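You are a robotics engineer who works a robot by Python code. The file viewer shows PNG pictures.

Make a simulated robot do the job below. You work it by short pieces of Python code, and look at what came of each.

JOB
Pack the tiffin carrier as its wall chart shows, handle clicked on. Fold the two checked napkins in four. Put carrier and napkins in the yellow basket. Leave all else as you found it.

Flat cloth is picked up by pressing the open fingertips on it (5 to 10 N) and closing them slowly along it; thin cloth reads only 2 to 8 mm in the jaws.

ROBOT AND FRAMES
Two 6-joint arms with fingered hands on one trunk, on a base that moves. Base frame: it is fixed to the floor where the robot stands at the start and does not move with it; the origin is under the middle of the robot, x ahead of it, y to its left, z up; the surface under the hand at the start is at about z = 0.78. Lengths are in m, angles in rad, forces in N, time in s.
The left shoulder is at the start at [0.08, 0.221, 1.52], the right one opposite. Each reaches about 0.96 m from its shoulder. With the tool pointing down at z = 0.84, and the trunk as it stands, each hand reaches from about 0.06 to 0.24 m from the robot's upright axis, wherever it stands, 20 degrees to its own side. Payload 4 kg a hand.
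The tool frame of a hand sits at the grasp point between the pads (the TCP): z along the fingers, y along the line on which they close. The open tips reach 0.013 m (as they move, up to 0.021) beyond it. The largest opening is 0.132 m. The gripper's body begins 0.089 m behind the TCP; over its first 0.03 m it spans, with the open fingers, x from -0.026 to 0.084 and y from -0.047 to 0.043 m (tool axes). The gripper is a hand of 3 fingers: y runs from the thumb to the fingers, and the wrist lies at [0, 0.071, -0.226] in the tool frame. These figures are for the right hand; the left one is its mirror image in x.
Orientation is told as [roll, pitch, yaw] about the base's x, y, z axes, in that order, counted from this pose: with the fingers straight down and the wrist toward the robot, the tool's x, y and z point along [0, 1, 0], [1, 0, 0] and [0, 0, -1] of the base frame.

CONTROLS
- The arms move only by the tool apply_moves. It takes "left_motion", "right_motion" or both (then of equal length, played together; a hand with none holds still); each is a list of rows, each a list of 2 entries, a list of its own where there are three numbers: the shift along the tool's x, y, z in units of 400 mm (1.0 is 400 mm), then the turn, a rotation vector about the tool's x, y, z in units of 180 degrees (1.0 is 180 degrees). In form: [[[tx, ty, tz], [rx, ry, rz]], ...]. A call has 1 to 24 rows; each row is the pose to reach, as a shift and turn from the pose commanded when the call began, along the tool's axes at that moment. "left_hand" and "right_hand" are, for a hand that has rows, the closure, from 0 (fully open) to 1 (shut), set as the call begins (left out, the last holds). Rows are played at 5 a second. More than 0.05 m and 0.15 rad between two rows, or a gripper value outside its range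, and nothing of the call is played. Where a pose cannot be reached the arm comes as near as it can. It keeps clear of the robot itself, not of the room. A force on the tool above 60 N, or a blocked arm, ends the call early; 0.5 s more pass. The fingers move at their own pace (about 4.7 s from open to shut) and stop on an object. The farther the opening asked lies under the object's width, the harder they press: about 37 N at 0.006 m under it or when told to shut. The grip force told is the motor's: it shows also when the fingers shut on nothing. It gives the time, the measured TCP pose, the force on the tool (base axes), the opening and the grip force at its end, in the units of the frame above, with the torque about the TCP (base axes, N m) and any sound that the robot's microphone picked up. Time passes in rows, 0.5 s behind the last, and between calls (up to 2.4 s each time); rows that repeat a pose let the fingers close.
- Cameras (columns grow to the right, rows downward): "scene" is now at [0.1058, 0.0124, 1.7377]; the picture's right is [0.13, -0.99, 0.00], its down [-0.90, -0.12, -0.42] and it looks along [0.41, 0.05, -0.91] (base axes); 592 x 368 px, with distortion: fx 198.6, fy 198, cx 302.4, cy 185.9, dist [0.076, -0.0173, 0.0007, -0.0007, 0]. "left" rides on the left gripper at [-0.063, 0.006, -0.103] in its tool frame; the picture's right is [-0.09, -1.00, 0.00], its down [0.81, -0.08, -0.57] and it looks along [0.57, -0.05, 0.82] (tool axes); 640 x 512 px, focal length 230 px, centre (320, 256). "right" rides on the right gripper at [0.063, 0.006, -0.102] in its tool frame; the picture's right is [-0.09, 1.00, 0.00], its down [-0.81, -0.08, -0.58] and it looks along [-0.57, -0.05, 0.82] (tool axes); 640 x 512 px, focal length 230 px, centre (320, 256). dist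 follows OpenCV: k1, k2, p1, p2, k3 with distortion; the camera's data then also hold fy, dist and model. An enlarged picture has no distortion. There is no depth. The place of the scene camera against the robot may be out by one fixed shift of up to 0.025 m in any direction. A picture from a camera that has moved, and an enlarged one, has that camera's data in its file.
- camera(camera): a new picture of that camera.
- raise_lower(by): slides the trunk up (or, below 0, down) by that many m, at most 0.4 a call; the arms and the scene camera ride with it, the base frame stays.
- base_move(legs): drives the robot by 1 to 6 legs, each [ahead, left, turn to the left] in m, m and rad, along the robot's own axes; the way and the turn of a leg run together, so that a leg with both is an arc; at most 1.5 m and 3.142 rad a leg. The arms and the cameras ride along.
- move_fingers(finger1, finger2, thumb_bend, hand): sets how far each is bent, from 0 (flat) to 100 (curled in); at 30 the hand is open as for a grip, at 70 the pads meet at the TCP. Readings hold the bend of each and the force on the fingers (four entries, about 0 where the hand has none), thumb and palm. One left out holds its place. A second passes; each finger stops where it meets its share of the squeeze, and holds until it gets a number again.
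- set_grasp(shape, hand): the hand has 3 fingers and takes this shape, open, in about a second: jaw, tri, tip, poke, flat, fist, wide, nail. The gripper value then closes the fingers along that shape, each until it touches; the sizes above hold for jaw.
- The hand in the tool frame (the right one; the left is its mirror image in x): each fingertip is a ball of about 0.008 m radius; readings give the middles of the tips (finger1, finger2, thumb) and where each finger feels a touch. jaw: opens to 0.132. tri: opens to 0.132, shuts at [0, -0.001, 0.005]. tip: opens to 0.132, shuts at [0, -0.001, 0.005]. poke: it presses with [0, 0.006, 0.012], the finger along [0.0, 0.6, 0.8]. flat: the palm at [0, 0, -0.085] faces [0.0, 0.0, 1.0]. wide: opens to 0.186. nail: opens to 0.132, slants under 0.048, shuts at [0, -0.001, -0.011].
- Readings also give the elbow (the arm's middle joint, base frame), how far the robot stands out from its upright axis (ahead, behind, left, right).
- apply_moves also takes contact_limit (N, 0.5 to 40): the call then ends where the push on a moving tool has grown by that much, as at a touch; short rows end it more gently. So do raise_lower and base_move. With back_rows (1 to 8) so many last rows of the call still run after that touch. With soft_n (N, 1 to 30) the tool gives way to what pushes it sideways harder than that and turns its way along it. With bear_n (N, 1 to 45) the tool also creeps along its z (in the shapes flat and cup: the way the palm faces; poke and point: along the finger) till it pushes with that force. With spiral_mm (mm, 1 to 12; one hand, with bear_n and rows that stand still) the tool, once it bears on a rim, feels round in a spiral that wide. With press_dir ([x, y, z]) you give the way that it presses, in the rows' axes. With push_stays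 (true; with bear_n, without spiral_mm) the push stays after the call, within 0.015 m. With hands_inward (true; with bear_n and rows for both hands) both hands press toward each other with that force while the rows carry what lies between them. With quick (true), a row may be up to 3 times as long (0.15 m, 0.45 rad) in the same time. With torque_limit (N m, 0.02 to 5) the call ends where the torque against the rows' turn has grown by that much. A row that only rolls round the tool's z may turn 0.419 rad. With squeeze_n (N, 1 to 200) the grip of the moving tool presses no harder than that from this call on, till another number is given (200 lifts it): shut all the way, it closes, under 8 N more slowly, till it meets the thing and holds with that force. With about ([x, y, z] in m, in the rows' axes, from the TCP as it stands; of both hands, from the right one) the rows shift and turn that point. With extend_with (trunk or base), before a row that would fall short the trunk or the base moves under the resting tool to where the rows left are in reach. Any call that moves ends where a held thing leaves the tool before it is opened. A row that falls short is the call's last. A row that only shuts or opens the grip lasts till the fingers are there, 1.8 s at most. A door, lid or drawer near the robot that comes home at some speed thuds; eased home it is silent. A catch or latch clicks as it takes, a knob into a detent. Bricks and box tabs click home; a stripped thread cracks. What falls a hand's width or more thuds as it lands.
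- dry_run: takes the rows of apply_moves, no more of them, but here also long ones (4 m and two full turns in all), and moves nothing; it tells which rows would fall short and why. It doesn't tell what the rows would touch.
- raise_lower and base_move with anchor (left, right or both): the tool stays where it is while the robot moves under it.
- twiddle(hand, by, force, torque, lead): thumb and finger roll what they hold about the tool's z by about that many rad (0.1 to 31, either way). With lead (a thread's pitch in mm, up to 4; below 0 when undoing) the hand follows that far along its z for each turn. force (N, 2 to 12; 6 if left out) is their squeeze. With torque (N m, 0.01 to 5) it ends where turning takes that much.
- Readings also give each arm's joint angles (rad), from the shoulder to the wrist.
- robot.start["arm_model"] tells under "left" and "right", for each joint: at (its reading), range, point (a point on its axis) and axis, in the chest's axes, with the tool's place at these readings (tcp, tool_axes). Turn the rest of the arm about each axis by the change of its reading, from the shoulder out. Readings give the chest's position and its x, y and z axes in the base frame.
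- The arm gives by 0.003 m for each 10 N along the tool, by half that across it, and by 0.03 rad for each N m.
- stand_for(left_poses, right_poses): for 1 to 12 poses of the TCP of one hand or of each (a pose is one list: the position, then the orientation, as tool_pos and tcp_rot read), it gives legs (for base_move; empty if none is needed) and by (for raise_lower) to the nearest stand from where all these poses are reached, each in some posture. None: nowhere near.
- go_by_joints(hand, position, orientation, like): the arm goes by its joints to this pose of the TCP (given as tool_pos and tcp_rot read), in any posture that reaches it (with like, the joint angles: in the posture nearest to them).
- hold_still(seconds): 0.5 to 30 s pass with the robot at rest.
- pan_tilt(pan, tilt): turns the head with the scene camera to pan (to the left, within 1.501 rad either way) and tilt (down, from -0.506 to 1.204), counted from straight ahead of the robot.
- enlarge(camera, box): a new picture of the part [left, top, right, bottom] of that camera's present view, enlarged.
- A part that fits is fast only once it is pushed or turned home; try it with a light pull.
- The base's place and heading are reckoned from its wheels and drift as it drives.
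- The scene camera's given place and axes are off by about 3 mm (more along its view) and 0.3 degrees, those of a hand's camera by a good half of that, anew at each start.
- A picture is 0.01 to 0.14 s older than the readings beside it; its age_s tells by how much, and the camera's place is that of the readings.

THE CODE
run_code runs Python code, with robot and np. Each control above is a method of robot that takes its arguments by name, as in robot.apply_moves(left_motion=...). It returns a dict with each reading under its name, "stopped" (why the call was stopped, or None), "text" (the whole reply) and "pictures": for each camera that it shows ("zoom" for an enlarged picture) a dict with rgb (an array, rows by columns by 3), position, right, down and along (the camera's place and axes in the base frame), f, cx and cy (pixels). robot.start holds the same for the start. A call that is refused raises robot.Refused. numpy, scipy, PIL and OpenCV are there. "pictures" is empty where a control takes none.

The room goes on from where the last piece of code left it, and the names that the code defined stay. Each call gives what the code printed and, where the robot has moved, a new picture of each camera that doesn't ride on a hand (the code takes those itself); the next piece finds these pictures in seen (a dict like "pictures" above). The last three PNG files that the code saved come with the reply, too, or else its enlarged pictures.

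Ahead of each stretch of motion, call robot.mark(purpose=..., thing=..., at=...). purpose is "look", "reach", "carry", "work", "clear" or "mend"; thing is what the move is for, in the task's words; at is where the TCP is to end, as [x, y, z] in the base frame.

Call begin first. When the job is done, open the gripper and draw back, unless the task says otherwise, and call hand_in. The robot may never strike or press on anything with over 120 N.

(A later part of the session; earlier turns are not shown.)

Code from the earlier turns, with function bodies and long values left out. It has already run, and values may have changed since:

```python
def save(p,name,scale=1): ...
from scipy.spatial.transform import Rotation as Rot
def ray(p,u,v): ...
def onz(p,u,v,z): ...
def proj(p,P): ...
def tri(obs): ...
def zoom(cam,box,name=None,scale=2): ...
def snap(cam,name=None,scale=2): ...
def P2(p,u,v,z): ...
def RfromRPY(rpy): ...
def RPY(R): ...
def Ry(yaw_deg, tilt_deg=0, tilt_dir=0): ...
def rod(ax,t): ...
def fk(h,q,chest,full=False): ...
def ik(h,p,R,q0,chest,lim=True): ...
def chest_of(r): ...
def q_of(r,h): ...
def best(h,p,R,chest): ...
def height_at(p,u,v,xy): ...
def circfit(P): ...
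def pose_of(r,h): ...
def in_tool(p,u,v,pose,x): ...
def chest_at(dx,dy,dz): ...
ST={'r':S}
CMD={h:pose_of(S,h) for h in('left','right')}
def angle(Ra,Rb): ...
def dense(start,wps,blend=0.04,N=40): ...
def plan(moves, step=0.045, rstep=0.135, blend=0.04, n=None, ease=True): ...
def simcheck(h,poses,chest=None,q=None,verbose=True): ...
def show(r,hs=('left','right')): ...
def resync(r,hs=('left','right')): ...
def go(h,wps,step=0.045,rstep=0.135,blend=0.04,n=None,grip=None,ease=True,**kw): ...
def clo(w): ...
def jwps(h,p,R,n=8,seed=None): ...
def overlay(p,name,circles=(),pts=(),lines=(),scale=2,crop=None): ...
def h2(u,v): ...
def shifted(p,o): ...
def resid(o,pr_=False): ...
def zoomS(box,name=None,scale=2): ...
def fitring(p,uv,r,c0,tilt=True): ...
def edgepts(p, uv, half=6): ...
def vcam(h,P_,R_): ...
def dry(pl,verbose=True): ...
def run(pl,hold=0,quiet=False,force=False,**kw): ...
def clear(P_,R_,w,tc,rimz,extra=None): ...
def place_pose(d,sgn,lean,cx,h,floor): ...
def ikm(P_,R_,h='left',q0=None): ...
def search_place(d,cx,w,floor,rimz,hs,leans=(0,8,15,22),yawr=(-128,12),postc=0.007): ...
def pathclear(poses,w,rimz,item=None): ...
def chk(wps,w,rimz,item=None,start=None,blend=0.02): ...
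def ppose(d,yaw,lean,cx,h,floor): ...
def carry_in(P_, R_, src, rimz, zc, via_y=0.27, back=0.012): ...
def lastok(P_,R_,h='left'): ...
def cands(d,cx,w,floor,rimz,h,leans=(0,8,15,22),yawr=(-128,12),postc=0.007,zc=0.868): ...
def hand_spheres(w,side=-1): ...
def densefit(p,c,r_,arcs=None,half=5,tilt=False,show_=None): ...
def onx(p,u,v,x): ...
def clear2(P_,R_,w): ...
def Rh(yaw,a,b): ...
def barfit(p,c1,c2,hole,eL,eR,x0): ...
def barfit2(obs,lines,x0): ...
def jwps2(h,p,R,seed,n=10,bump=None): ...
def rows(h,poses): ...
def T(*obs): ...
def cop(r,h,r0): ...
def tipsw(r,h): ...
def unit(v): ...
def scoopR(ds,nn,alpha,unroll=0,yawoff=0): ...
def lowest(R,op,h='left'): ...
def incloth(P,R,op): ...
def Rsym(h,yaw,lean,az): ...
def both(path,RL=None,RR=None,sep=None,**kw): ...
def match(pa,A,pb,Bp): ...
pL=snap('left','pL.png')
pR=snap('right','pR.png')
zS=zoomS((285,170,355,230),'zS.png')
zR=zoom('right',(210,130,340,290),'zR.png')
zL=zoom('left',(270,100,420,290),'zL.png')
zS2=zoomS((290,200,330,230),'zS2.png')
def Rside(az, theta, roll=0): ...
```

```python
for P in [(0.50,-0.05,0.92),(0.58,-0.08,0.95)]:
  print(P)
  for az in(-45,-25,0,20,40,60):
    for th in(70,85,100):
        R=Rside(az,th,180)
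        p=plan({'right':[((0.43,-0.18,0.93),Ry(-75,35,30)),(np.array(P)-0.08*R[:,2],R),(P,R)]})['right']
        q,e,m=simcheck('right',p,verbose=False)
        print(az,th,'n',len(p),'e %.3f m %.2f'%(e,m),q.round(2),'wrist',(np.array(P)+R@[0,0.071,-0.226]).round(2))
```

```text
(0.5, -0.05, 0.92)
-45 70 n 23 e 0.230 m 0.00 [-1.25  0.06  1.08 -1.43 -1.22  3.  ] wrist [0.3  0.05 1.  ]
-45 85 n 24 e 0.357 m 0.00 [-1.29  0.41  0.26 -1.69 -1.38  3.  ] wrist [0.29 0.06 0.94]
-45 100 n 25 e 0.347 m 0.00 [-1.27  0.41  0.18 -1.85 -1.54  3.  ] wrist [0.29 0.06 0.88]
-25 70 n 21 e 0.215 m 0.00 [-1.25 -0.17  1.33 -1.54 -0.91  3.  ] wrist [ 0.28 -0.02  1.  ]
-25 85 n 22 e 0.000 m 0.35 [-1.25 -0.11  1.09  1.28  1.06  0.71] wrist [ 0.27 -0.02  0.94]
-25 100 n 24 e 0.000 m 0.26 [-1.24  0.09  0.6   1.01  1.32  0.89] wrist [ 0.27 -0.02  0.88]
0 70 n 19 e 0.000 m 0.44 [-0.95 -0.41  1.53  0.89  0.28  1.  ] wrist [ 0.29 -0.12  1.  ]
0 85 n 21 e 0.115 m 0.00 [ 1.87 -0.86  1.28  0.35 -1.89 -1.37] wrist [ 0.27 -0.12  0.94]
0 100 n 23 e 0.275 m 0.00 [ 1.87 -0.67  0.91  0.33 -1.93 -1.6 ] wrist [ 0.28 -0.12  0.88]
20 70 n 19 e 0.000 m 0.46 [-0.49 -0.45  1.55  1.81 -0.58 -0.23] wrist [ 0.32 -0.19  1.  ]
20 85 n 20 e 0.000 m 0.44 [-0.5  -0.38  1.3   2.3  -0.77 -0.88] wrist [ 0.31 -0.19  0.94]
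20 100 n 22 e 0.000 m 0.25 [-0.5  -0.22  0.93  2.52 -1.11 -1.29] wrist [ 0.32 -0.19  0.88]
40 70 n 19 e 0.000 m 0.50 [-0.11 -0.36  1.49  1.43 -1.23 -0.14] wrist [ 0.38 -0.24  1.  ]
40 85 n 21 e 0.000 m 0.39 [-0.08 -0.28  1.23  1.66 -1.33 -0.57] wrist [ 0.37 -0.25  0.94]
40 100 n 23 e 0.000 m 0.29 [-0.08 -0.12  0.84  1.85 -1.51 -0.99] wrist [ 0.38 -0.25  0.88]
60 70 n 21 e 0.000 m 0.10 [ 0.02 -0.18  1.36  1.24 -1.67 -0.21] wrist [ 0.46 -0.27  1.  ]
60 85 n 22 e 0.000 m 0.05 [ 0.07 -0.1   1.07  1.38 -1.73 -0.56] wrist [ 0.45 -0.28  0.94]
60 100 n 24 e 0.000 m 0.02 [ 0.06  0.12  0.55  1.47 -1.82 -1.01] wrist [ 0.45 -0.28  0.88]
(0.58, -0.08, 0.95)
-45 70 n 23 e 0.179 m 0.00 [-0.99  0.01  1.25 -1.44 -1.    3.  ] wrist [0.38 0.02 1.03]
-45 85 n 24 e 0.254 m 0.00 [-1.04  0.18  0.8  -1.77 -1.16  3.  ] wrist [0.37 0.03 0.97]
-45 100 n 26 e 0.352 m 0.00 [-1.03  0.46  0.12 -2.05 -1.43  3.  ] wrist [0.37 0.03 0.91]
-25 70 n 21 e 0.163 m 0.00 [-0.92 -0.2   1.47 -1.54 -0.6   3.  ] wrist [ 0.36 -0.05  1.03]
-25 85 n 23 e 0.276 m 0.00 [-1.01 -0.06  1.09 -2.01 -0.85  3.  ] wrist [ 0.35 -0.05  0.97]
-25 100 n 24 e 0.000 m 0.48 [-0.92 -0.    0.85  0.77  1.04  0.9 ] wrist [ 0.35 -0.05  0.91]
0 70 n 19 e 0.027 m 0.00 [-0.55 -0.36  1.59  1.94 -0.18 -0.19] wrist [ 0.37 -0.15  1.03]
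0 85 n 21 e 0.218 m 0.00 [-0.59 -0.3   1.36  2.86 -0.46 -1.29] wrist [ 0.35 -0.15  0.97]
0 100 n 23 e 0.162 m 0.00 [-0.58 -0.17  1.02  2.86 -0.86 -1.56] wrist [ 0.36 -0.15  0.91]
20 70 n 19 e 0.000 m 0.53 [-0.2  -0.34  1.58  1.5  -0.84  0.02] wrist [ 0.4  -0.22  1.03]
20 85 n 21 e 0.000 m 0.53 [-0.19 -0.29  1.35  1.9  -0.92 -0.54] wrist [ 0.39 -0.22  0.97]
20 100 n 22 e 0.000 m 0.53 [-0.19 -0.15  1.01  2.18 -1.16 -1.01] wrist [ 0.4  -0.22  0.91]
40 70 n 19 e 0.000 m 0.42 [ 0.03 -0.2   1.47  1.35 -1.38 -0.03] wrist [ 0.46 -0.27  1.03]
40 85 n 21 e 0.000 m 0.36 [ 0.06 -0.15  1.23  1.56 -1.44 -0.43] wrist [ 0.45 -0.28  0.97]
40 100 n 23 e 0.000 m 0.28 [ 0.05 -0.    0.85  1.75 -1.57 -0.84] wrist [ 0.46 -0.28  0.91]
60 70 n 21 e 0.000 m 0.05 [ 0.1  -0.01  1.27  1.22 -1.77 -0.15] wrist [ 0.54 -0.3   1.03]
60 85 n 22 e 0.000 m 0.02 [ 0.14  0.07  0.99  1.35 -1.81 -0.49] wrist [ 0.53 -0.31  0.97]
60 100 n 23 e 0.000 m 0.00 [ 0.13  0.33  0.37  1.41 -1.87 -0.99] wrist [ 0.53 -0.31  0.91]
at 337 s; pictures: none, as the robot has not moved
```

```python
ch=chest_of(ST['r']); print(ch)
for P in [(0.43,-0.04,0.85),(0.48,-0.06,0.85)]:
  for az,th in((20,75),(30,75),(10,65)):
        R=Rside(az,th,180)
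        p=plan({'right':[((0.42,-0.17,0.91),Ry(-75,35,45)),(np.array(P)-0.06*R[:,2],R),(P,R)]})
        q,e,m=simcheck('right',p['right'],verbose=False)
        print(P,az,th,'n',len(p['right']),'e %.3f m %.2f'%(e,m),q.round(2),'wrist',(np.array(P)+R@[0,0.071,-0.226]).round(2),dry(p))
```

```text
(array([ 0.1094, -0.0405,  1.5398]), array([[ 1.    , -0.0003,  0.0002],
       [ 0.0003,  1.    ,  0.0001],
       [-0.0002, -0.0001,  1.    ]]))
["right hand would fall short: row 2, 3, 4, 5, 6, 7, 8, 9, 10, 11, 12, 16, 17, 18 (row 2: the arm would meet the robot's body; short by 0.002 m and 0.087 rad; another posture of the arm reaches the last pose; with extend_with the robot looks for a place from which the rows are in reach)"]
(0.43, -0.04, 0.85) 20 75 n 19 e 0.239 m 0.00 [-0.92 -0.39  1.17  2.86 -0.61 -1.22] wrist [ 0.25 -0.18  0.91] False
["right hand would fall short: row 2, 3, 4, 5, 6, 7, 8, 9, 10, 11, 12, 13 (row 2: the arm would meet the robot's body; short by 0.002 m and 0.087 rad; another posture of the arm reaches the last pose; with extend_with the robot looks for a place from which the rows are in reach)"]
(0.43, -0.04, 0.85) 30 75 n 19 e 0.000 m 0.40 [-0.53 -0.39  1.17  2.12 -0.84 -0.74] wrist [ 0.28 -0.21  0.91] False
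["right hand would fall short: row 2, 3, 4, 5, 6, 7, 8, 9, 10, 11, 15, 16, 17, 18 (row 2: the arm would meet the robot's body; short by 0.002 m and 0.087 rad; another posture of the arm reaches the last pose; with extend_with the robot looks for a place from which the rows are in reach)"]
(0.43, -0.04, 0.85) 10 65 n 18 e 0.057 m 0.00 [ 1.87 -0.85  1.35  0.21 -1.72 -1.17] wrist [ 0.24 -0.15  0.95] False
["right hand would fall short: row 2, 3, 4, 5, 6, 7, 8, 9, 10, 11, 12 (row 2: the arm would meet the robot's body; short by 0.002 m and 0.087 rad; another posture of the arm reaches the last pose; with extend_with the robot looks for a place from which the rows are in reach)"]
(0.48, -0.06, 0.85) 20 75 n 19 e 0.000 m 0.41 [-0.5  -0.34  1.14  2.26 -0.75 -0.8 ] wrist [ 0.3  -0.2   0.91] False
["right hand would fall short: row 2, 3, 4, 5, 6, 7, 8, 9, 10, 11, 12, 13, 14 (row 2: the arm would meet the robot's body; short by 0.002 m and 0.087 rad; another posture of the arm reaches the last pose; with extend_with the robot looks for a place from which the rows are in reach)"]
(0.48, -0.06, 0.85) 30 75 n 19 e 0.000 m 0.40 [-0.23 -0.31  1.12  1.82 -1.03 -0.6 ] wrist [ 0.33 -0.23  0.91] False
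["right hand would fall short: row 2, 3, 4, 5, 6, 7, 8, 9, 10, 11, 16 (row 2: the arm would meet the robot's body; short by 0.002 m and 0.087 rad; another posture of the arm reaches the last pose; with extend_with the robot looks for a place from which the rows are in reach)"]
(0.48, -0.06, 0.85) 10 65 n 18 e 0.234 m 0.00 [-0.75 -0.39  1.33  2.65 -0.34 -0.86] wrist [ 0.29 -0.17  0.95] False
at 337 s; pictures: scene
```

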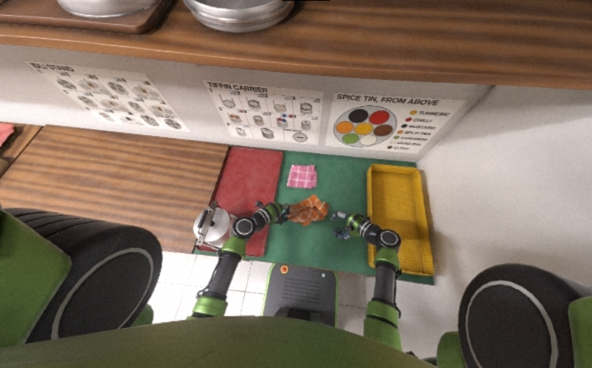

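```python
ch2=(ch[0]+[-0.115,0,0],ch[1])
simcheck('left',[CMD['left']],chest=ch2)
robot.mark(purpose='reach',thing='second corner of the orange napkin',at=[0.325,-0.15,0.897])
r=robot.base_move(legs=[[-0.115,0,0]],anchor='left'); ST['r']=r; show(r,['left','right']); resync(r,['left','right'])
print(r['text'].split('robot x')[1][:200])
ch=chest_of(r)
for P in [(0.43,-0.04,0.85),(0.48,-0.06,0.85)]:
  for az,th in((20,80),(30,80),(10,70)):
        R=Rside(az,th,180)
        p=plan({'right':[((0.35,-0.11,0.90),Ry(-75,40,40)),(np.array(P)-0.06*R[:,2],R),(P,R)]})
        q,e,m=simcheck('right',p['right'],verbose=False)
        print(P,az,th,'n',len(p['right']),'e %.3f m %.2f'%(e,m),q.round(2),'wrist',(np.array(P)+R@[0,0.071,-0.226]).round(2),dry(p))
```

```text
left rows 1 err 0.0000 margin 0.81 jump 0.30 q [-0.03 -0.3   1.75  1.06 -0.67  2.07] worst [0.46 0.06 0.93] [-0.03 -0.3   1.75  1.06 -0.67  2.07]
left pos [0.4566 0.0593 0.9261] rot [  9.4  26.7 150.1] F [-1.2, 0.5, -0.9] T [-0.13, -0.23, 0.07] open 0.0 grip 20.0 ff [0.1, 0.0, 0.0, 0.0, 0.0, 0.0] err [0.0016 0.0013 0.0001] 0.004
right pos [ 0.3252 -0.1491  0.8964] rot [ -25.7   23.  -150.8] F [1.0, -0.9, -0.5] T [0.07, 0.12, 0.15] open 0.0325 grip 0.1 ff [0.0, 0.0, 0.0, 0.0, 0.0, 0.1] err [-0.1148  0.0009  0.0014] 0.009
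t 340.0 stopped None [] chest z 1.5398
, y, heading: [-0.0048, -0.0389, 0.002]
stands out: [0.5, 0.29, 0.3, 0.33]
chest position: [-0.0041, -0.0408, 1.5398]
chest axes: [[1.0, 0.0008, -0.0012], [-0.0008, 1.0, 0.0], [0.0012, 0.0, 1.0]]
head
(0.43, -0.04, 0.85) 20 80 n 19 e 0.000 m 0.58 [-0.44 -0.15  0.9   2.28 -0.86 -0.9 ] wrist [ 0.25 -0.18  0.89] True
(0.43, -0.04, 0.85) 30 80 n 19 e 0.000 m 0.68 [-0.25 -0.1   0.87  1.93 -1.07 -0.75] wrist [ 0.27 -0.21  0.89] True
(0.43, -0.04, 0.85) 10 70 n 18 e 0.000 m 0.19 [-0.63 -0.23  1.14  2.51 -0.46 -0.83] wrist [ 0.23 -0.15  0.93] True
(0.48, -0.06, 0.85) 20 80 n 19 e 0.000 m 0.68 [-0.27 -0.04  0.79  2.1  -0.95 -0.82] wrist [ 0.3  -0.2   0.89] True
(0.48, -0.06, 0.85) 30 80 n 19 e 0.000 m 0.68 [-0.12  0.03  0.72  1.83 -1.16 -0.73] wrist [ 0.32 -0.23  0.89] True
(0.48, -0.06, 0.85) 10 70 n 18 e 0.000 m 0.66 [-0.43 -0.15  1.07  2.18 -0.57 -0.6 ] wrist [ 0.28 -0.17  0.93] True
at 340 s; pictures: scene
```

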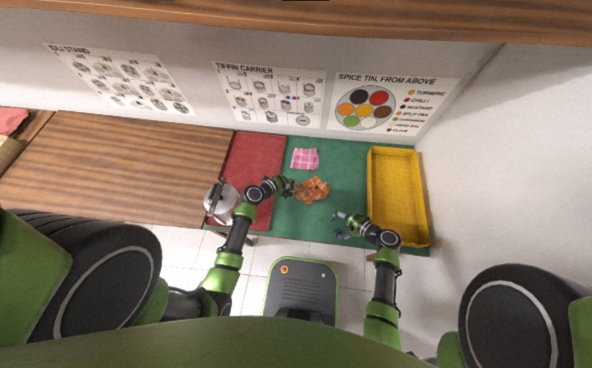

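```python
for yaw in (152,158,164):
  for lean,az in((28,-50),(34,-65)):
    pl=plan({'left':[((0.465,0.045,0.97),Ry((148+yaw)/2,lean,az)),((0.485,0.0,1.005),Ry(yaw,lean,az))]},step=0.025,rstep=0.08,blend=0.02)
    print(yaw,lean,az,end=' ');simcheck('left',pl['left'])
```

```text
152 28 -50 left rows 6 err 0.0000 margin 0.30 jump 0.13 q [-0.24 -0.23  1.93  0.58 -0.65  2.7 ] worst [0.48 0.   1.  ] [-0.24 -0.23  1.93  0.58 -0.65  2.7 ]
152 34 -65 left rows 6 err 0.0000 margin 0.46 jump 0.12 q [-0.13 -0.21  1.87  0.89 -0.73  2.55] worst [0.48 0.   1.  ] [-0.13 -0.21  1.87  0.89 -0.73  2.55]
158 28 -50 left rows 6 err 0.0000 margin 0.10 jump 0.18 q [-0.26 -0.23  1.94  0.44 -0.62  2.9 ] worst [0.48 0.   1.  ] [-0.26 -0.23  1.94  0.44 -0.62  2.9 ]
158 34 -65 left rows 7 err 0.0000 margin 0.28 jump 0.15 q [-0.15 -0.21  1.89  0.77 -0.68  2.73] worst [0.48 0.   1.  ] [-0.15 -0.21  1.89  0.77 -0.68  2.73]
164 28 -50 left rows 6 err 0.0374 margin 0.00 jump 0.22 q [-0.29 -0.23  1.94  0.29 -0.61  3.  ] worst [0.48 0.01 1.  ] [-0.26 -0.25  1.94  0.35 -0.6   3.  ]
164 34 -65 left rows 7 err 0.0002 margin 0.08 jump 0.21 q [-0.17 -0.22  1.9   0.64 -0.65  2.92] worst [0.48 0.   1.  ] [-0.17 -0.22  1.9   0.64 -0.65  2.92]
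at 340 s; pictures: none, as the robot has not moved
```

```python
robot.mark(purpose='work',thing='orange napkin: lift so the second corner hangs free',at=[0.485,0.0,1.005])
r=go('left',[((0.465,0.045,0.97),Ry(152,30,-55)),((0.485,0.0,1.005),Ry(155,32,-60))],step=0.025,rstep=0.08,blend=0.02,hold=3)
pL=snap('left','pL.png'); pR=snap('right','pR.png'); zS=zoomS((275,155,355,225),'zS.png')
```

```text
left pos [ 0.4847 -0.0003  1.0056] rot [ 19.9  25.7 159.4] F [-0.5, 1.1, -0.9] T [-0.2, -0.13, -0.01] open 0.0 grip 19.5 ff [0.1, 0.1, 0.0, 0.1, 0.0, 0.1] err [-0.0003 -0.0003  0.0006] 0.005
t 341.8 stopped None ["left joints allow a turn about the tool's z of: [2.269, -0.175]"] chest z 1.5398
at 343 s; pictures: scene, pL.png, pR.png, zS.png
```

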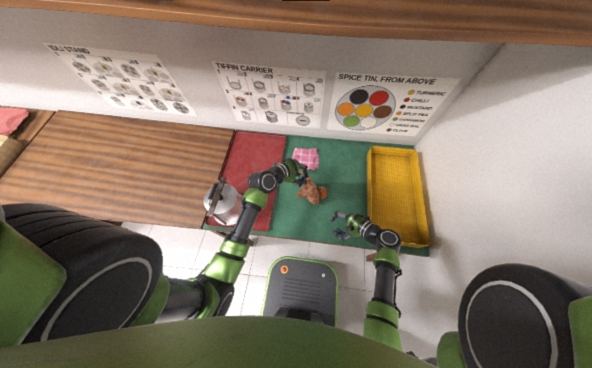

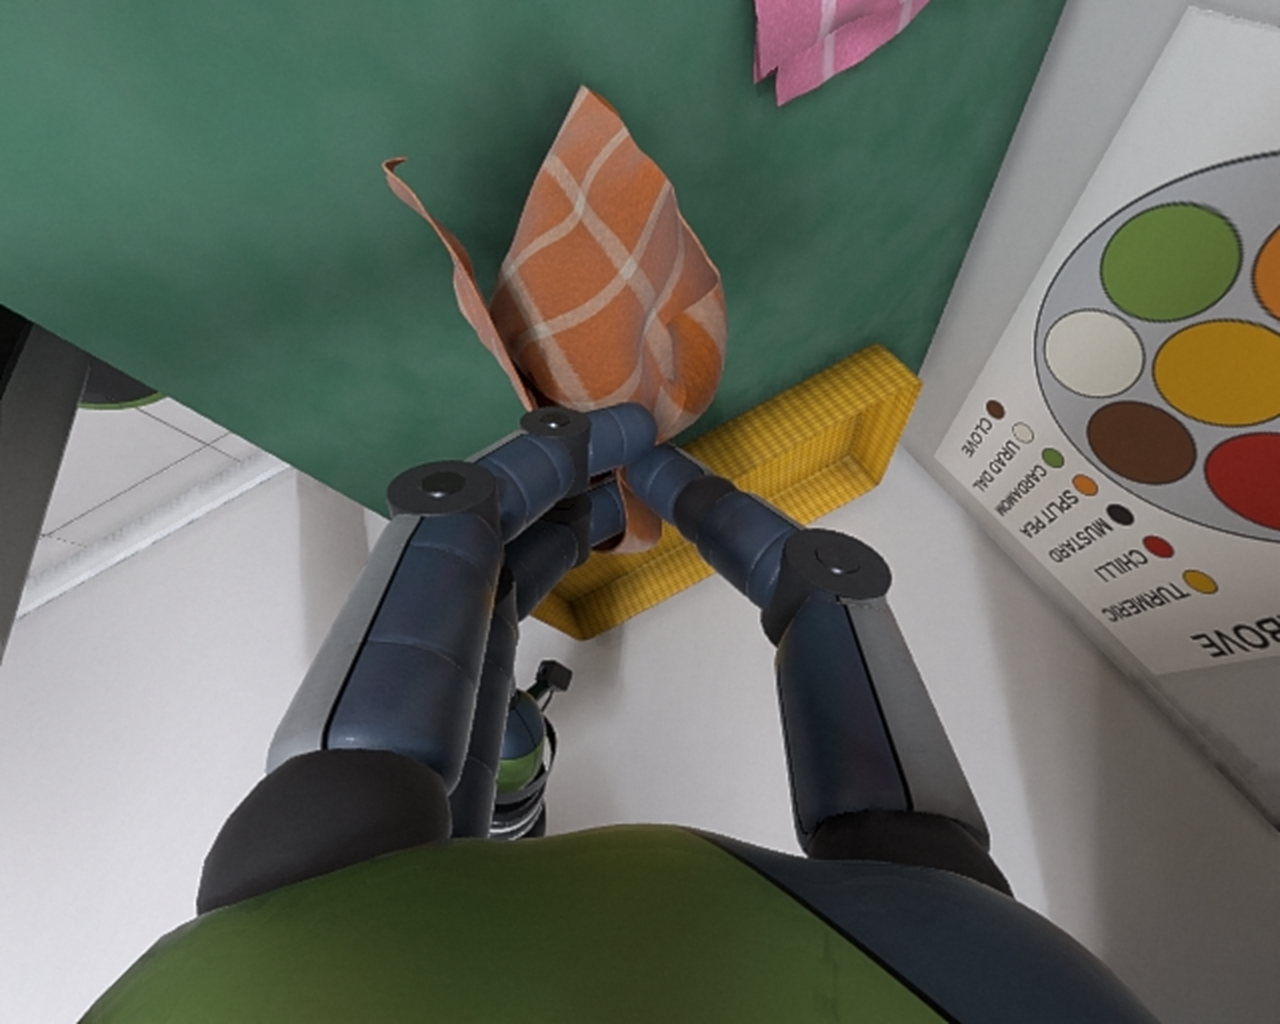

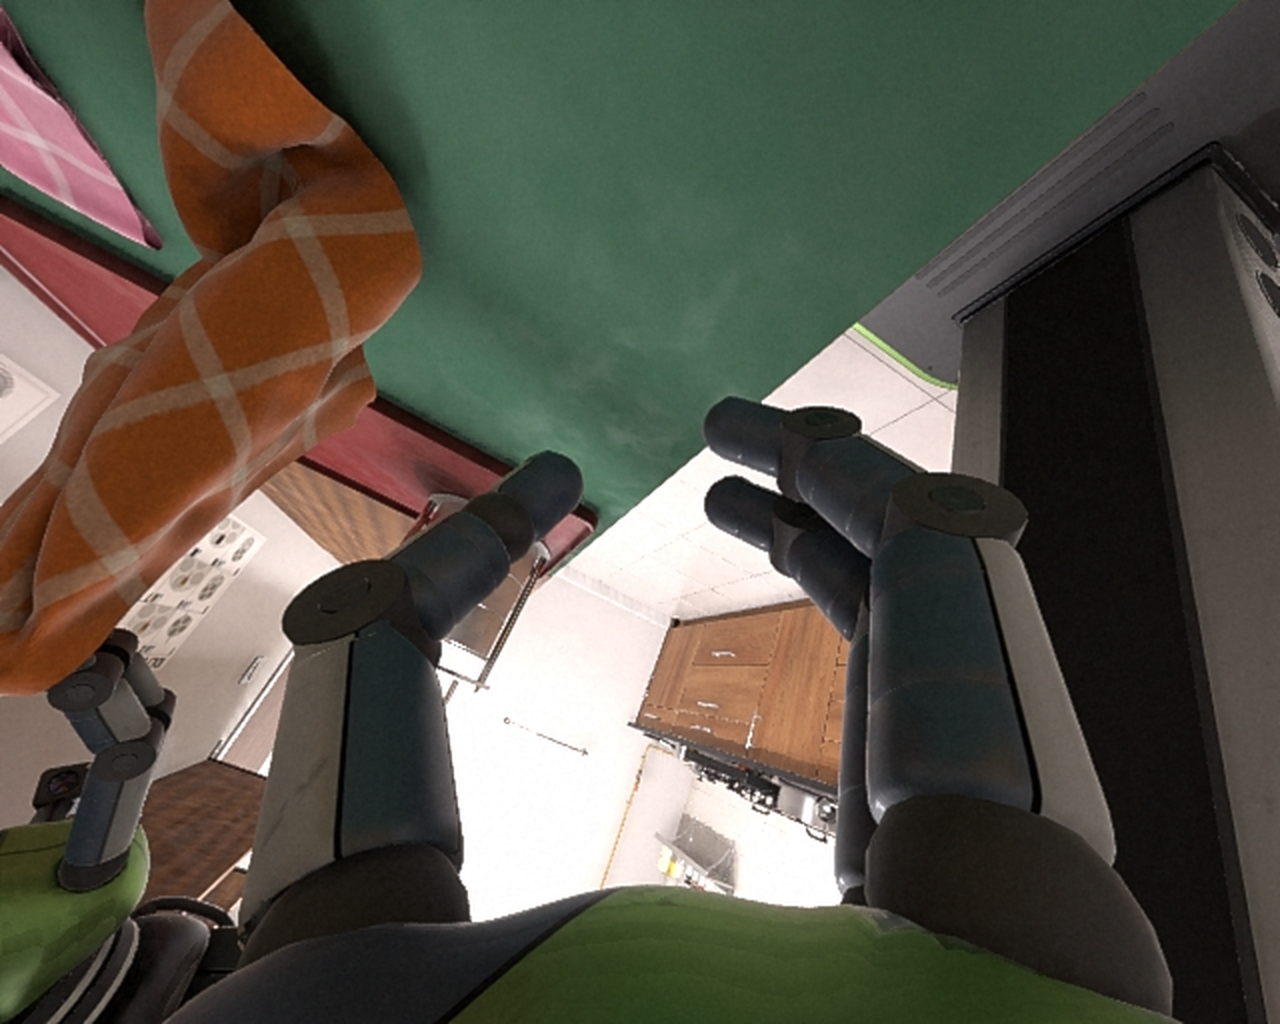

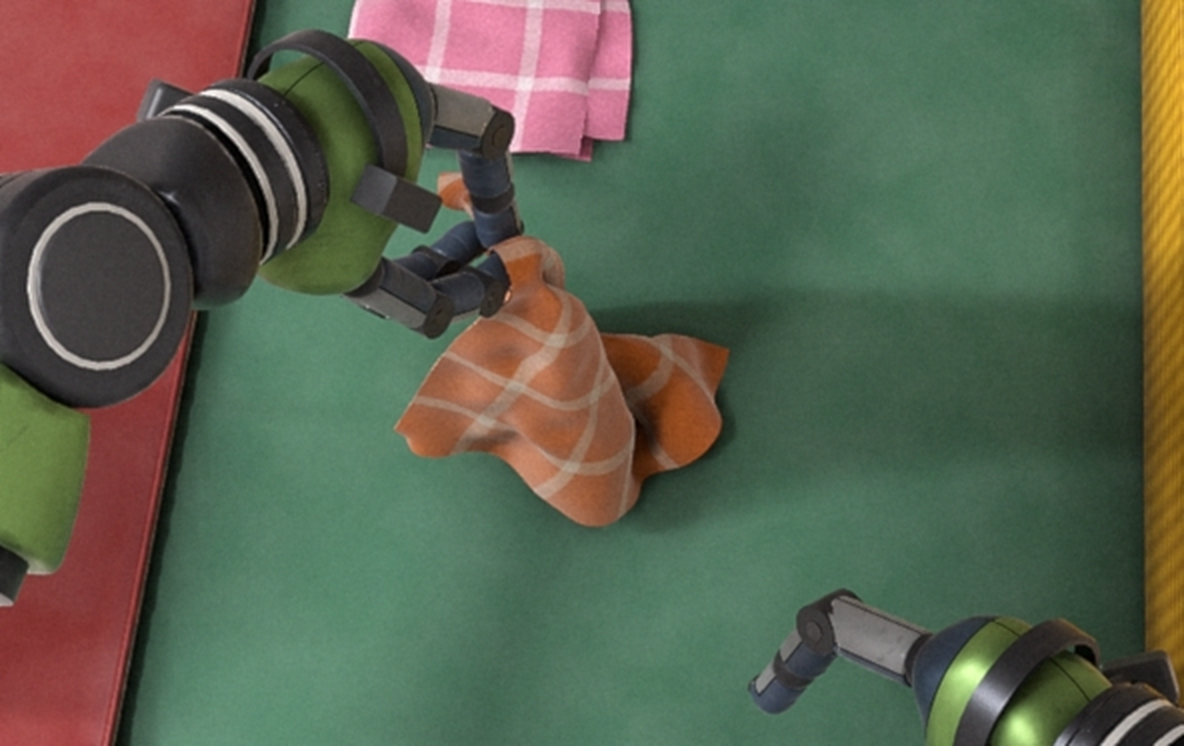

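```python
zL=zoom('left',(170,50,300,210),'zL.png')
zR=zoom('right',(100,130,220,270),'zR.png')
zS2=zoomS((295,175,325,205),'zS2.png')
print(T((zS,394,429),(pL,383,165)),T((zS,394,429),(pR,352,428)))
```

```text
(array([0.4568, 0.0362, 0.8624]), [0.0014, 0.0014]) (array([0.4583, 0.0379, 0.8558]), [0.0001, 0.0001])
at 343 s; pictures: zL.png, zR.png, zS2.png
```

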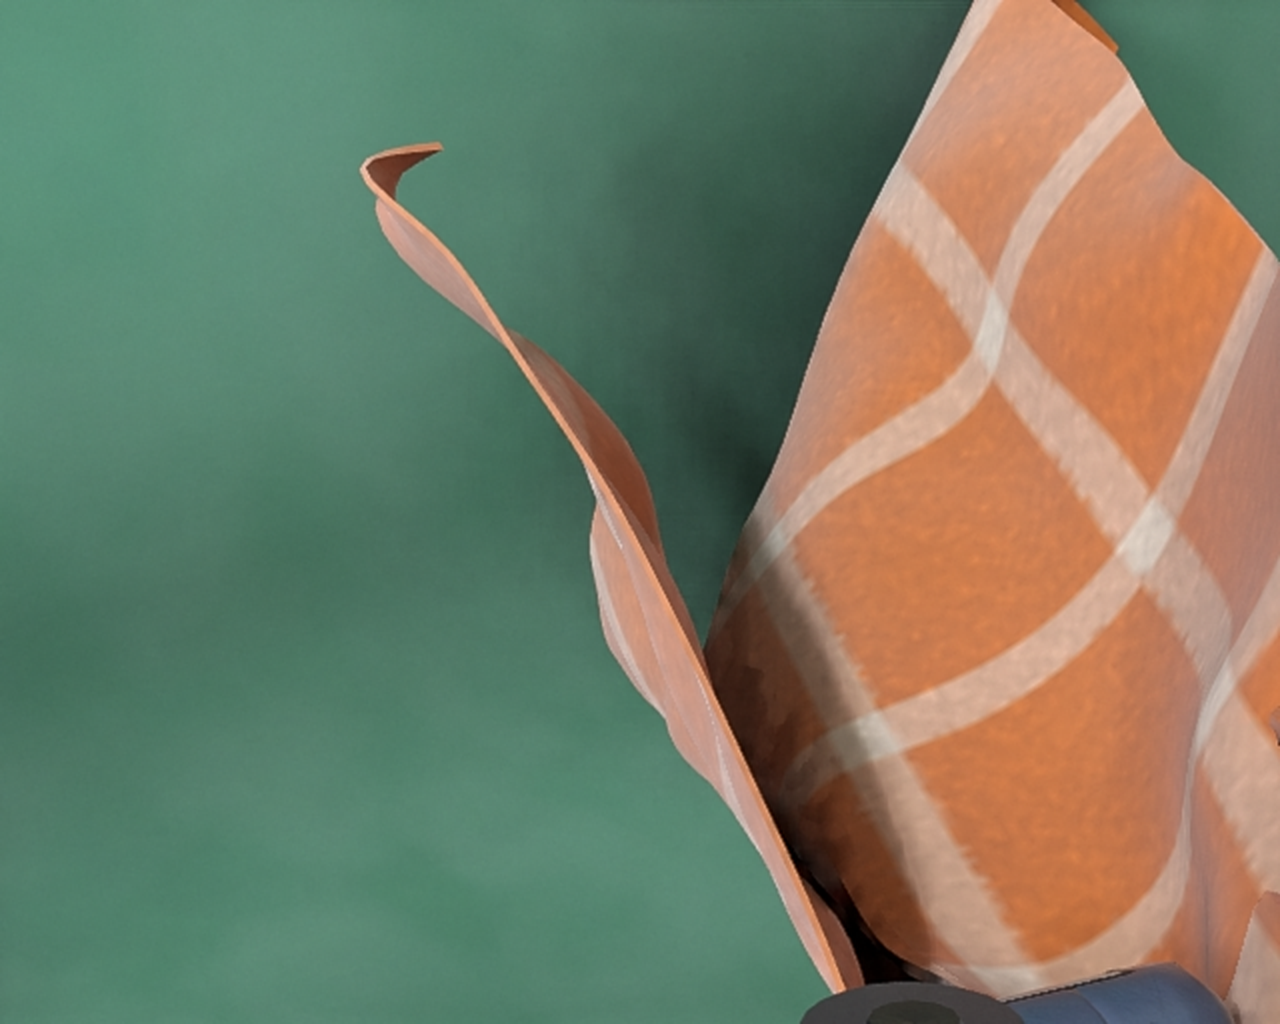

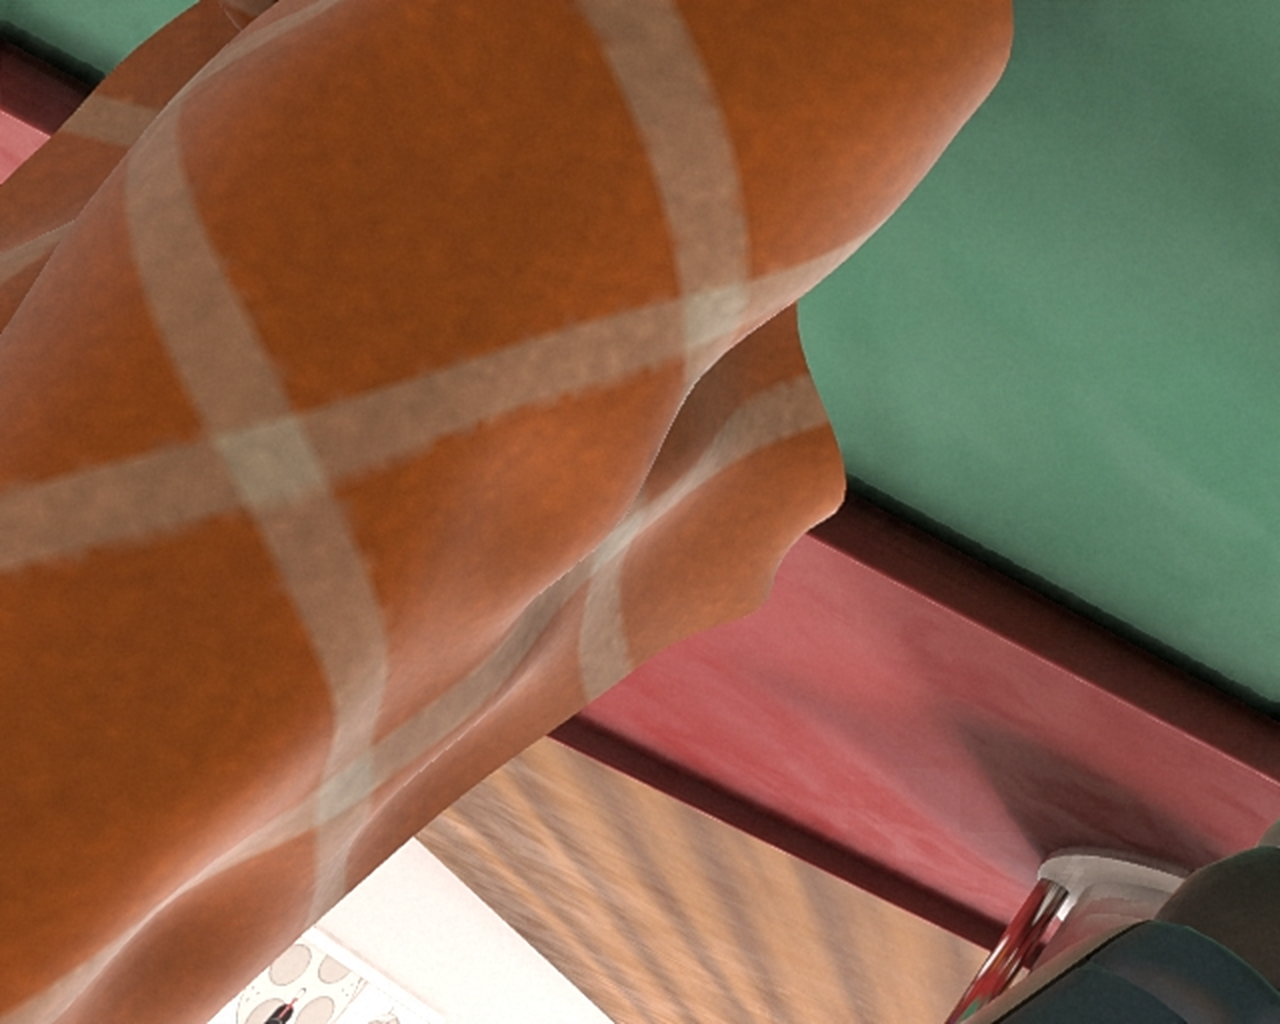

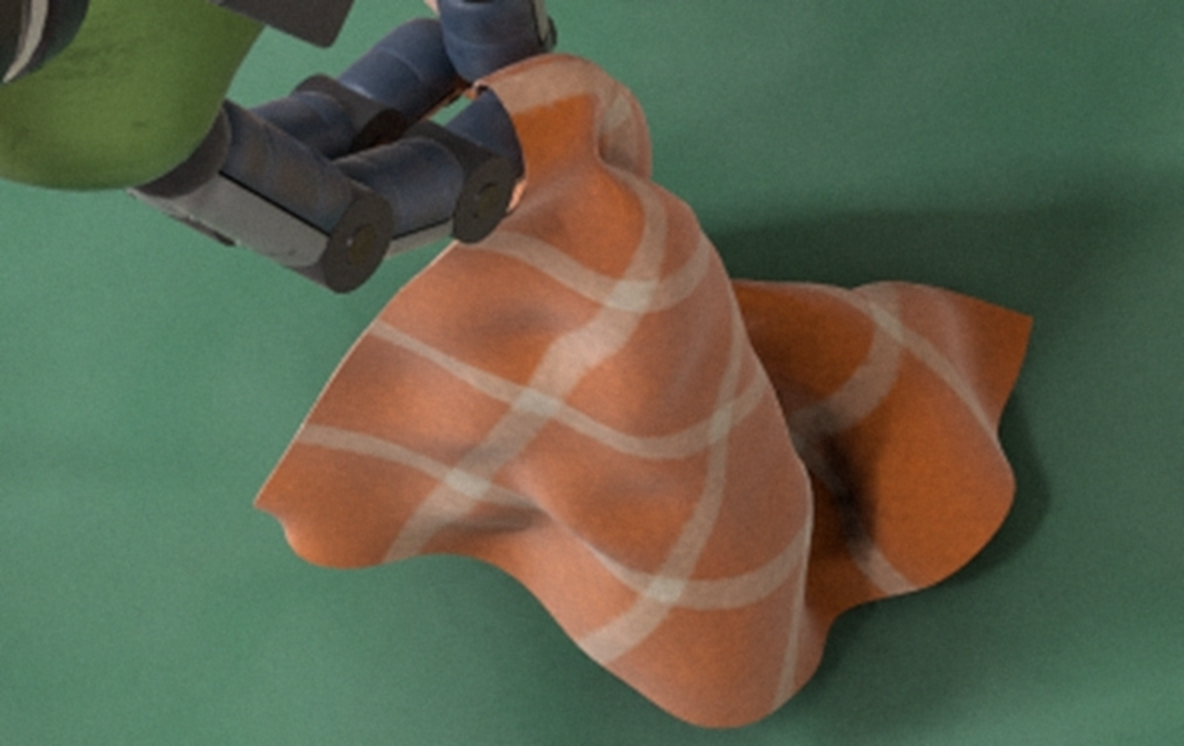

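```python
for yaw in (110,120,130,140):
  for lean,az in((20,20),(30,0),(30,30),(40,10),(45,-10),(45,30)):
    R=Ry(yaw,lean,az)
    pl=plan({'left':[((0.47,0.01,1.0),Ry(yaw+5,25,-40)),((0.46,0.02,0.99),R)]},step=0.025,rstep=0.08,blend=0.02)
    q,e,m=simcheck('left',pl['left'],verbose=False)
    print(yaw,lean,az,'e %.3f m %.2f'%(e,m),q.round(2),'edge dip %.0f'%np.degrees(np.arcsin(-R[2,0])),'thumb az %.0f el %.0f'%(np.degrees(np.arctan2(-R[1,1],-R[0,1])),np.degrees(np.arcsin(-R[2,1]))))
print(T((zS2,305,435),(zR,607,683)),T((zS2,470,483),(zR,620,545)),T((zS2,395,558),(zR,818,400)),T((zS2,372,328),(zR,328,908)),T((zS2,535,400),(zR,345,790)))
print(P2(zS,728,349,0.781))
```

```text
110 20 20 e 0.000 m 0.39 [-0.38 -0.17  1.96  0.35 -1.1   2.13] edge dip 20 thumb az -70 el -0
110 30 0 e 0.000 m 0.39 [-0.35 -0.3   1.98  0.53 -0.83  1.89] edge dip 28 thumb az -73 el 10
110 30 30 e 0.000 m 0.39 [-0.51 -0.2   1.96  0.09 -0.99  2.22] edge dip 29 thumb az -69 el -5
110 40 10 e 0.000 m 0.39 [-0.48 -0.34  1.97  0.27 -0.62  2.  ] edge dip 39 thumb az -72 el 6
110 45 -10 e 0.000 m 0.39 [-0.29 -0.4   1.92  1.04 -0.56  1.3 ] edge dip 38 thumb az -78 el 21
110 45 30 e 0.000 m 0.39 [-0.66 -0.26  1.92 -0.27 -0.78  2.4 ] edge dip 44 thumb az -67 el -7
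120 20 20 e 0.000 m 0.38 [-0.41 -0.19  1.97  0.25 -0.99  2.33] edge dip 20 thumb az -61 el 3
120 30 0 e 0.000 m 0.38 [-0.38 -0.32  1.98  0.44 -0.7   2.1 ] edge dip 26 thumb az -63 el 14
120 30 30 e 0.000 m 0.38 [-0.54 -0.22  1.96 -0.03 -0.89  2.45] edge dip 30 thumb az -60 el -0
120 40 10 e 0.000 m 0.38 [-0.51 -0.36  1.95  0.11 -0.49  2.28] edge dip 37 thumb az -64 el 13
120 45 -10 e 0.000 m 0.38 [-0.33 -0.42  1.91  1.11 -0.41  1.38] edge dip 33 thumb az -69 el 27
120 45 30 e 0.000 m 0.32 [-0.69 -0.27  1.9  -0.45 -0.7   2.68] edge dip 45 thumb az -60 el -0
130 20 20 e 0.000 m 0.37 [-0.45 -0.21  1.97  0.12 -0.9   2.56] edge dip 19 thumb az -51 el 7
130 30 0 e 0.000 m 0.37 [-0.41 -0.33  1.98  0.29 -0.58  2.38] edge dip 23 thumb az -54 el 19
130 30 30 e 0.000 m 0.29 [-0.57 -0.23  1.95 -0.19 -0.82  2.71] edge dip 29 thumb az -51 el 5
130 40 10 e 0.000 m 0.31 [-0.55 -0.36  1.94 -0.18 -0.4   2.7 ] edge dip 34 thumb az -56 el 19
130 45 -10 e 0.000 m 0.37 [-0.37 -0.42  1.89  1.17 -0.25  1.46] edge dip 27 thumb az -60 el 33
130 45 30 e 0.003 m 0.00 [-0.72 -0.28  1.88 -0.67 -0.67  3.  ] edge dip 44 thumb az -53 el 7
140 20 20 e 0.000 m 0.17 [-0.48 -0.22  1.97 -0.05 -0.84  2.83] edge dip 17 thumb az -42 el 10
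140 30 0 e 0.000 m 0.25 [-0.46 -0.34  1.97  0.03 -0.5   2.75] edge dip 19 thumb az -44 el 23
140 30 30 e 0.001 m 0.00 [-0.61 -0.24  1.94 -0.38 -0.78  3.  ] edge dip 28 thumb az -43 el 10
140 40 10 e 0.068 m 0.00 [-0.6  -0.36  1.92 -0.58 -0.39  3.  ] edge dip 29 thumb az -47 el 24
140 45 -10 e 0.000 m 0.35 [-0.43 -0.43  1.88  1.17 -0.09  1.6 ] edge dip 21 thumb az -49 el 38
140 45 30 e 0.109 m 0.00 [-0.76 -0.27  1.85 -0.9  -0.69  3.  ] edge dip 42 thumb az -46 el 14
(array([0.4639, 0.0278, 0.8797]), [0.0001, 0.0001]) (array([ 0.4613, -0.0042,  0.8705]), [0.0006, 0.0006]) (array([0.4602, 0.0101, 0.8301]), [0.0003, 0.0003]) (array([0.4668, 0.015 , 0.9266]), [0.0001, 0.0001]) (array([ 0.4603, -0.0158,  0.9171]), [0.0003, 0.0003])
[ 0.5532 -0.1152  0.781 ]
at 343 s; pictures: none, as the robot has not moved
```

```python
robot.mark(purpose='work',thing='orange napkin: turn the free corner toward the right hand',at=[0.465,0.03,0.988])
r=go('left',[((0.478,0.012,1.0),Ry(146,24,-28)),((0.465,0.03,0.988),Ry(132,27,15))],step=0.025,rstep=0.11,blend=0.02,hold=3)
pL=snap('left','pL.png'); pR=snap('right','pR.png'); zS=zoomS((275,155,355,225),'zS.png')
```

```text
left pos [0.4647 0.0299 0.9884] rot [-24.4  11.7 129.6] F [-0.7, 1.4, -0.7] T [-0.21, -0.16, -0.12] open 0.0 grip 19.9 ff [0.0, 0.1, 0.0, 0.0, 0.1, 0.1] err [-0.0003 -0.0001  0.0004] 0.005
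t 345.3 stopped None ["left joints allow a turn about the tool's z of: [1.92, -0.175]"] chest z 1.5398
at 346 s; pictures: scene, pL.png, pR.png, zS.png
```

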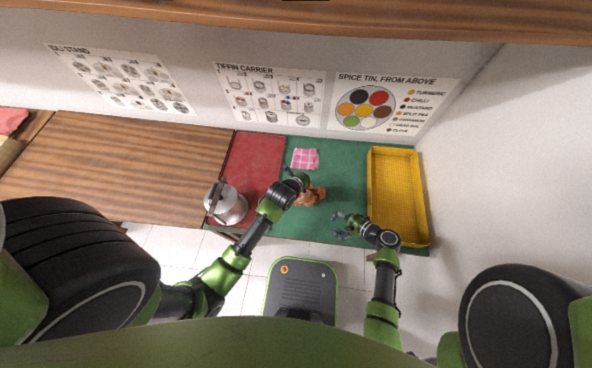

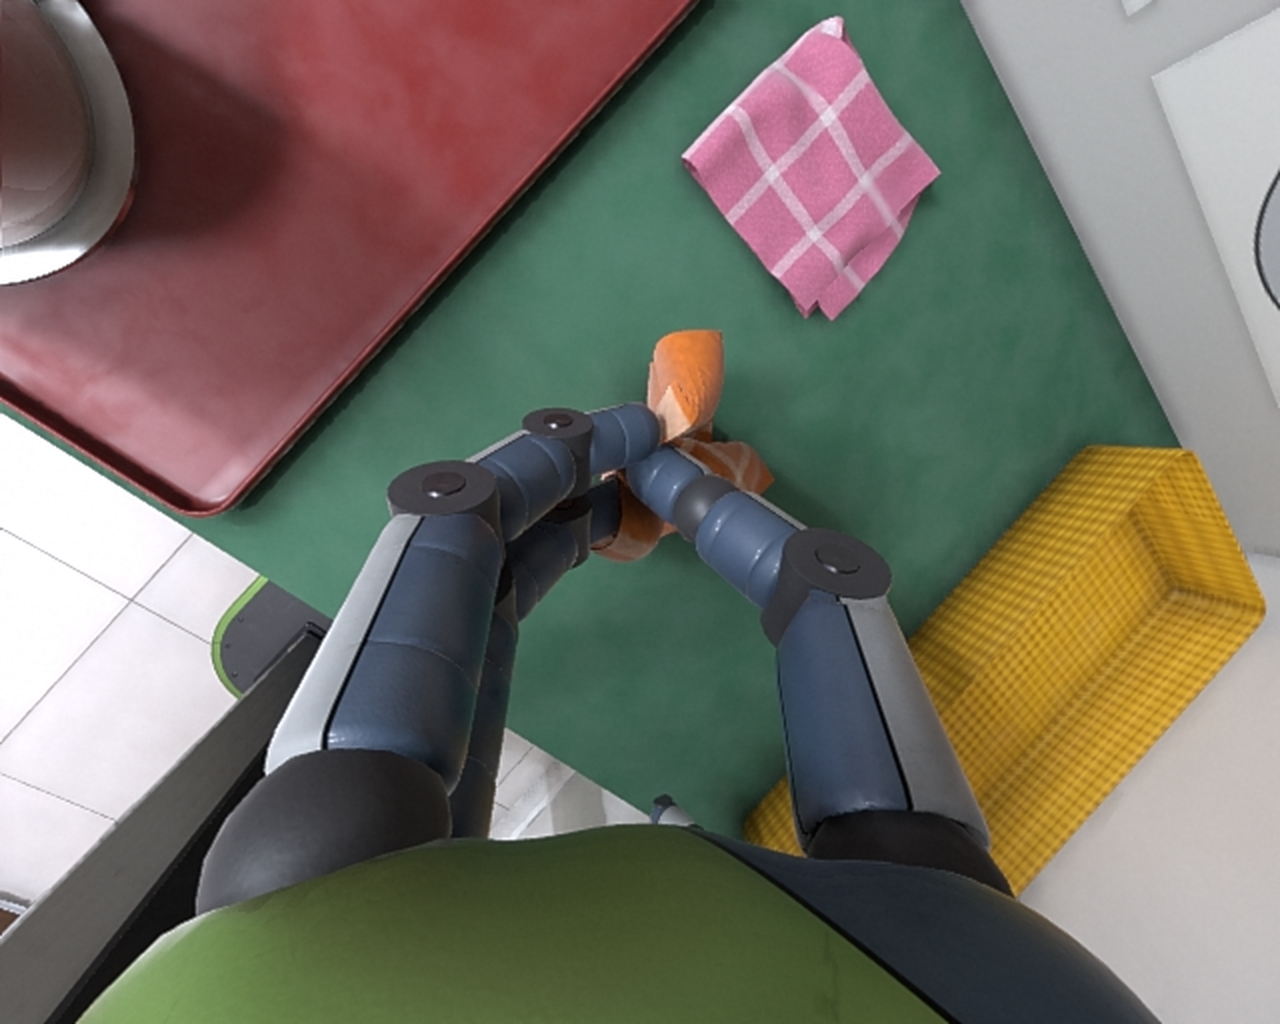

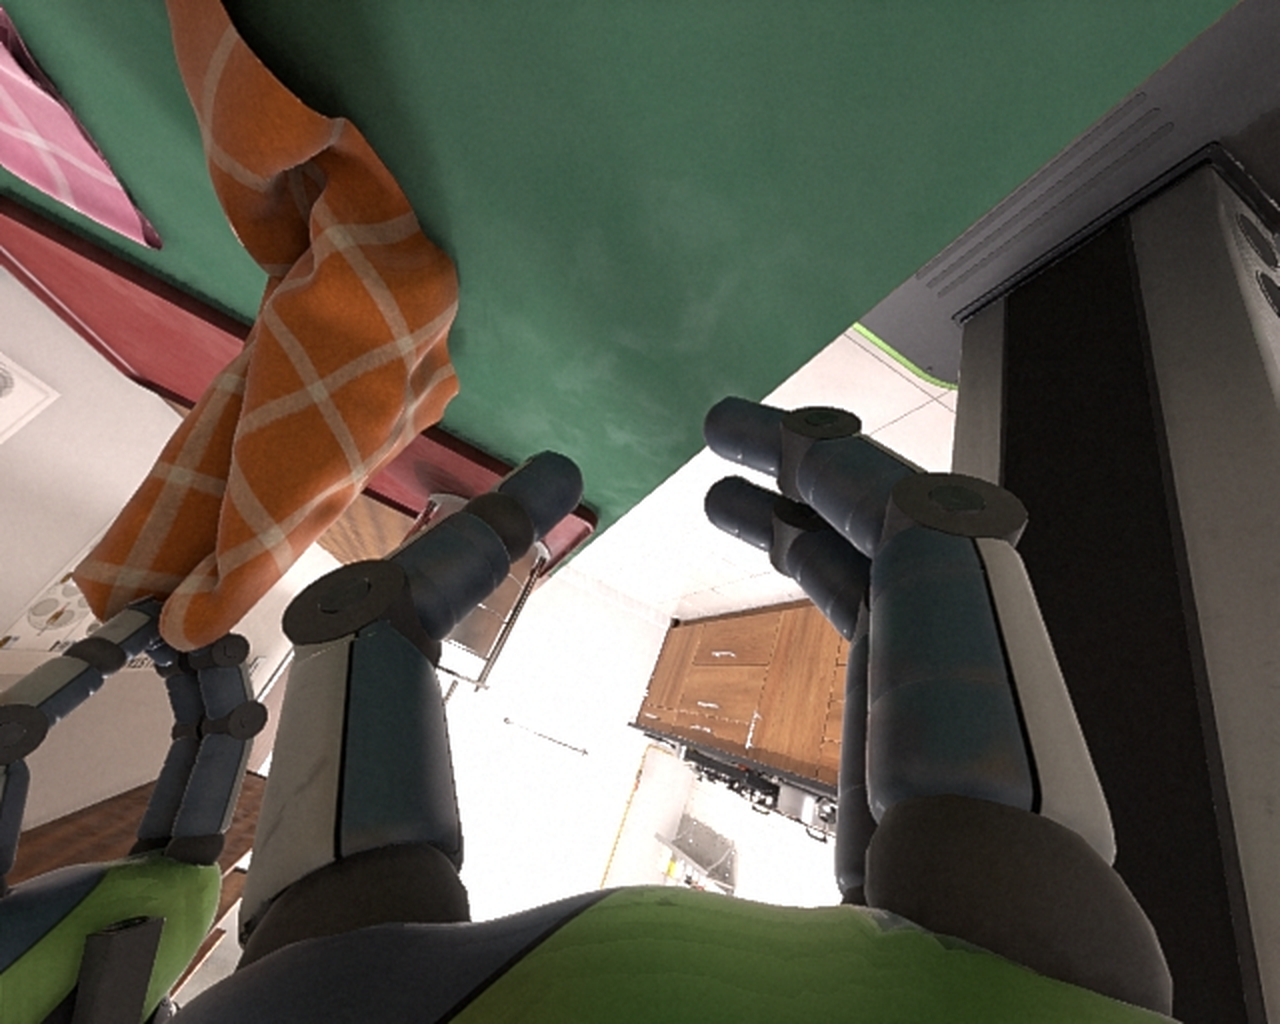

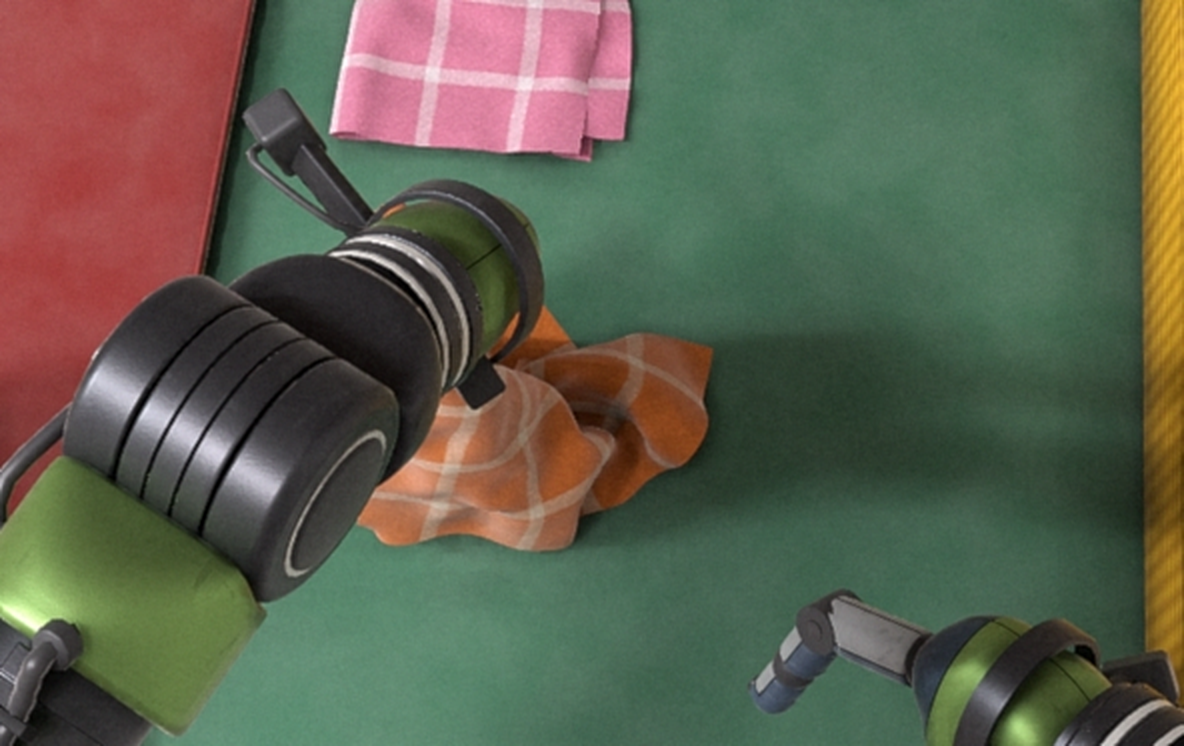

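```python
zR=zoom('right',(120,110,260,300),'zR.png')
zS2=zoomS((293,180,323,210),'zS2.png')
```

```text
at 346 s; pictures: zR.png, zS2.png
```

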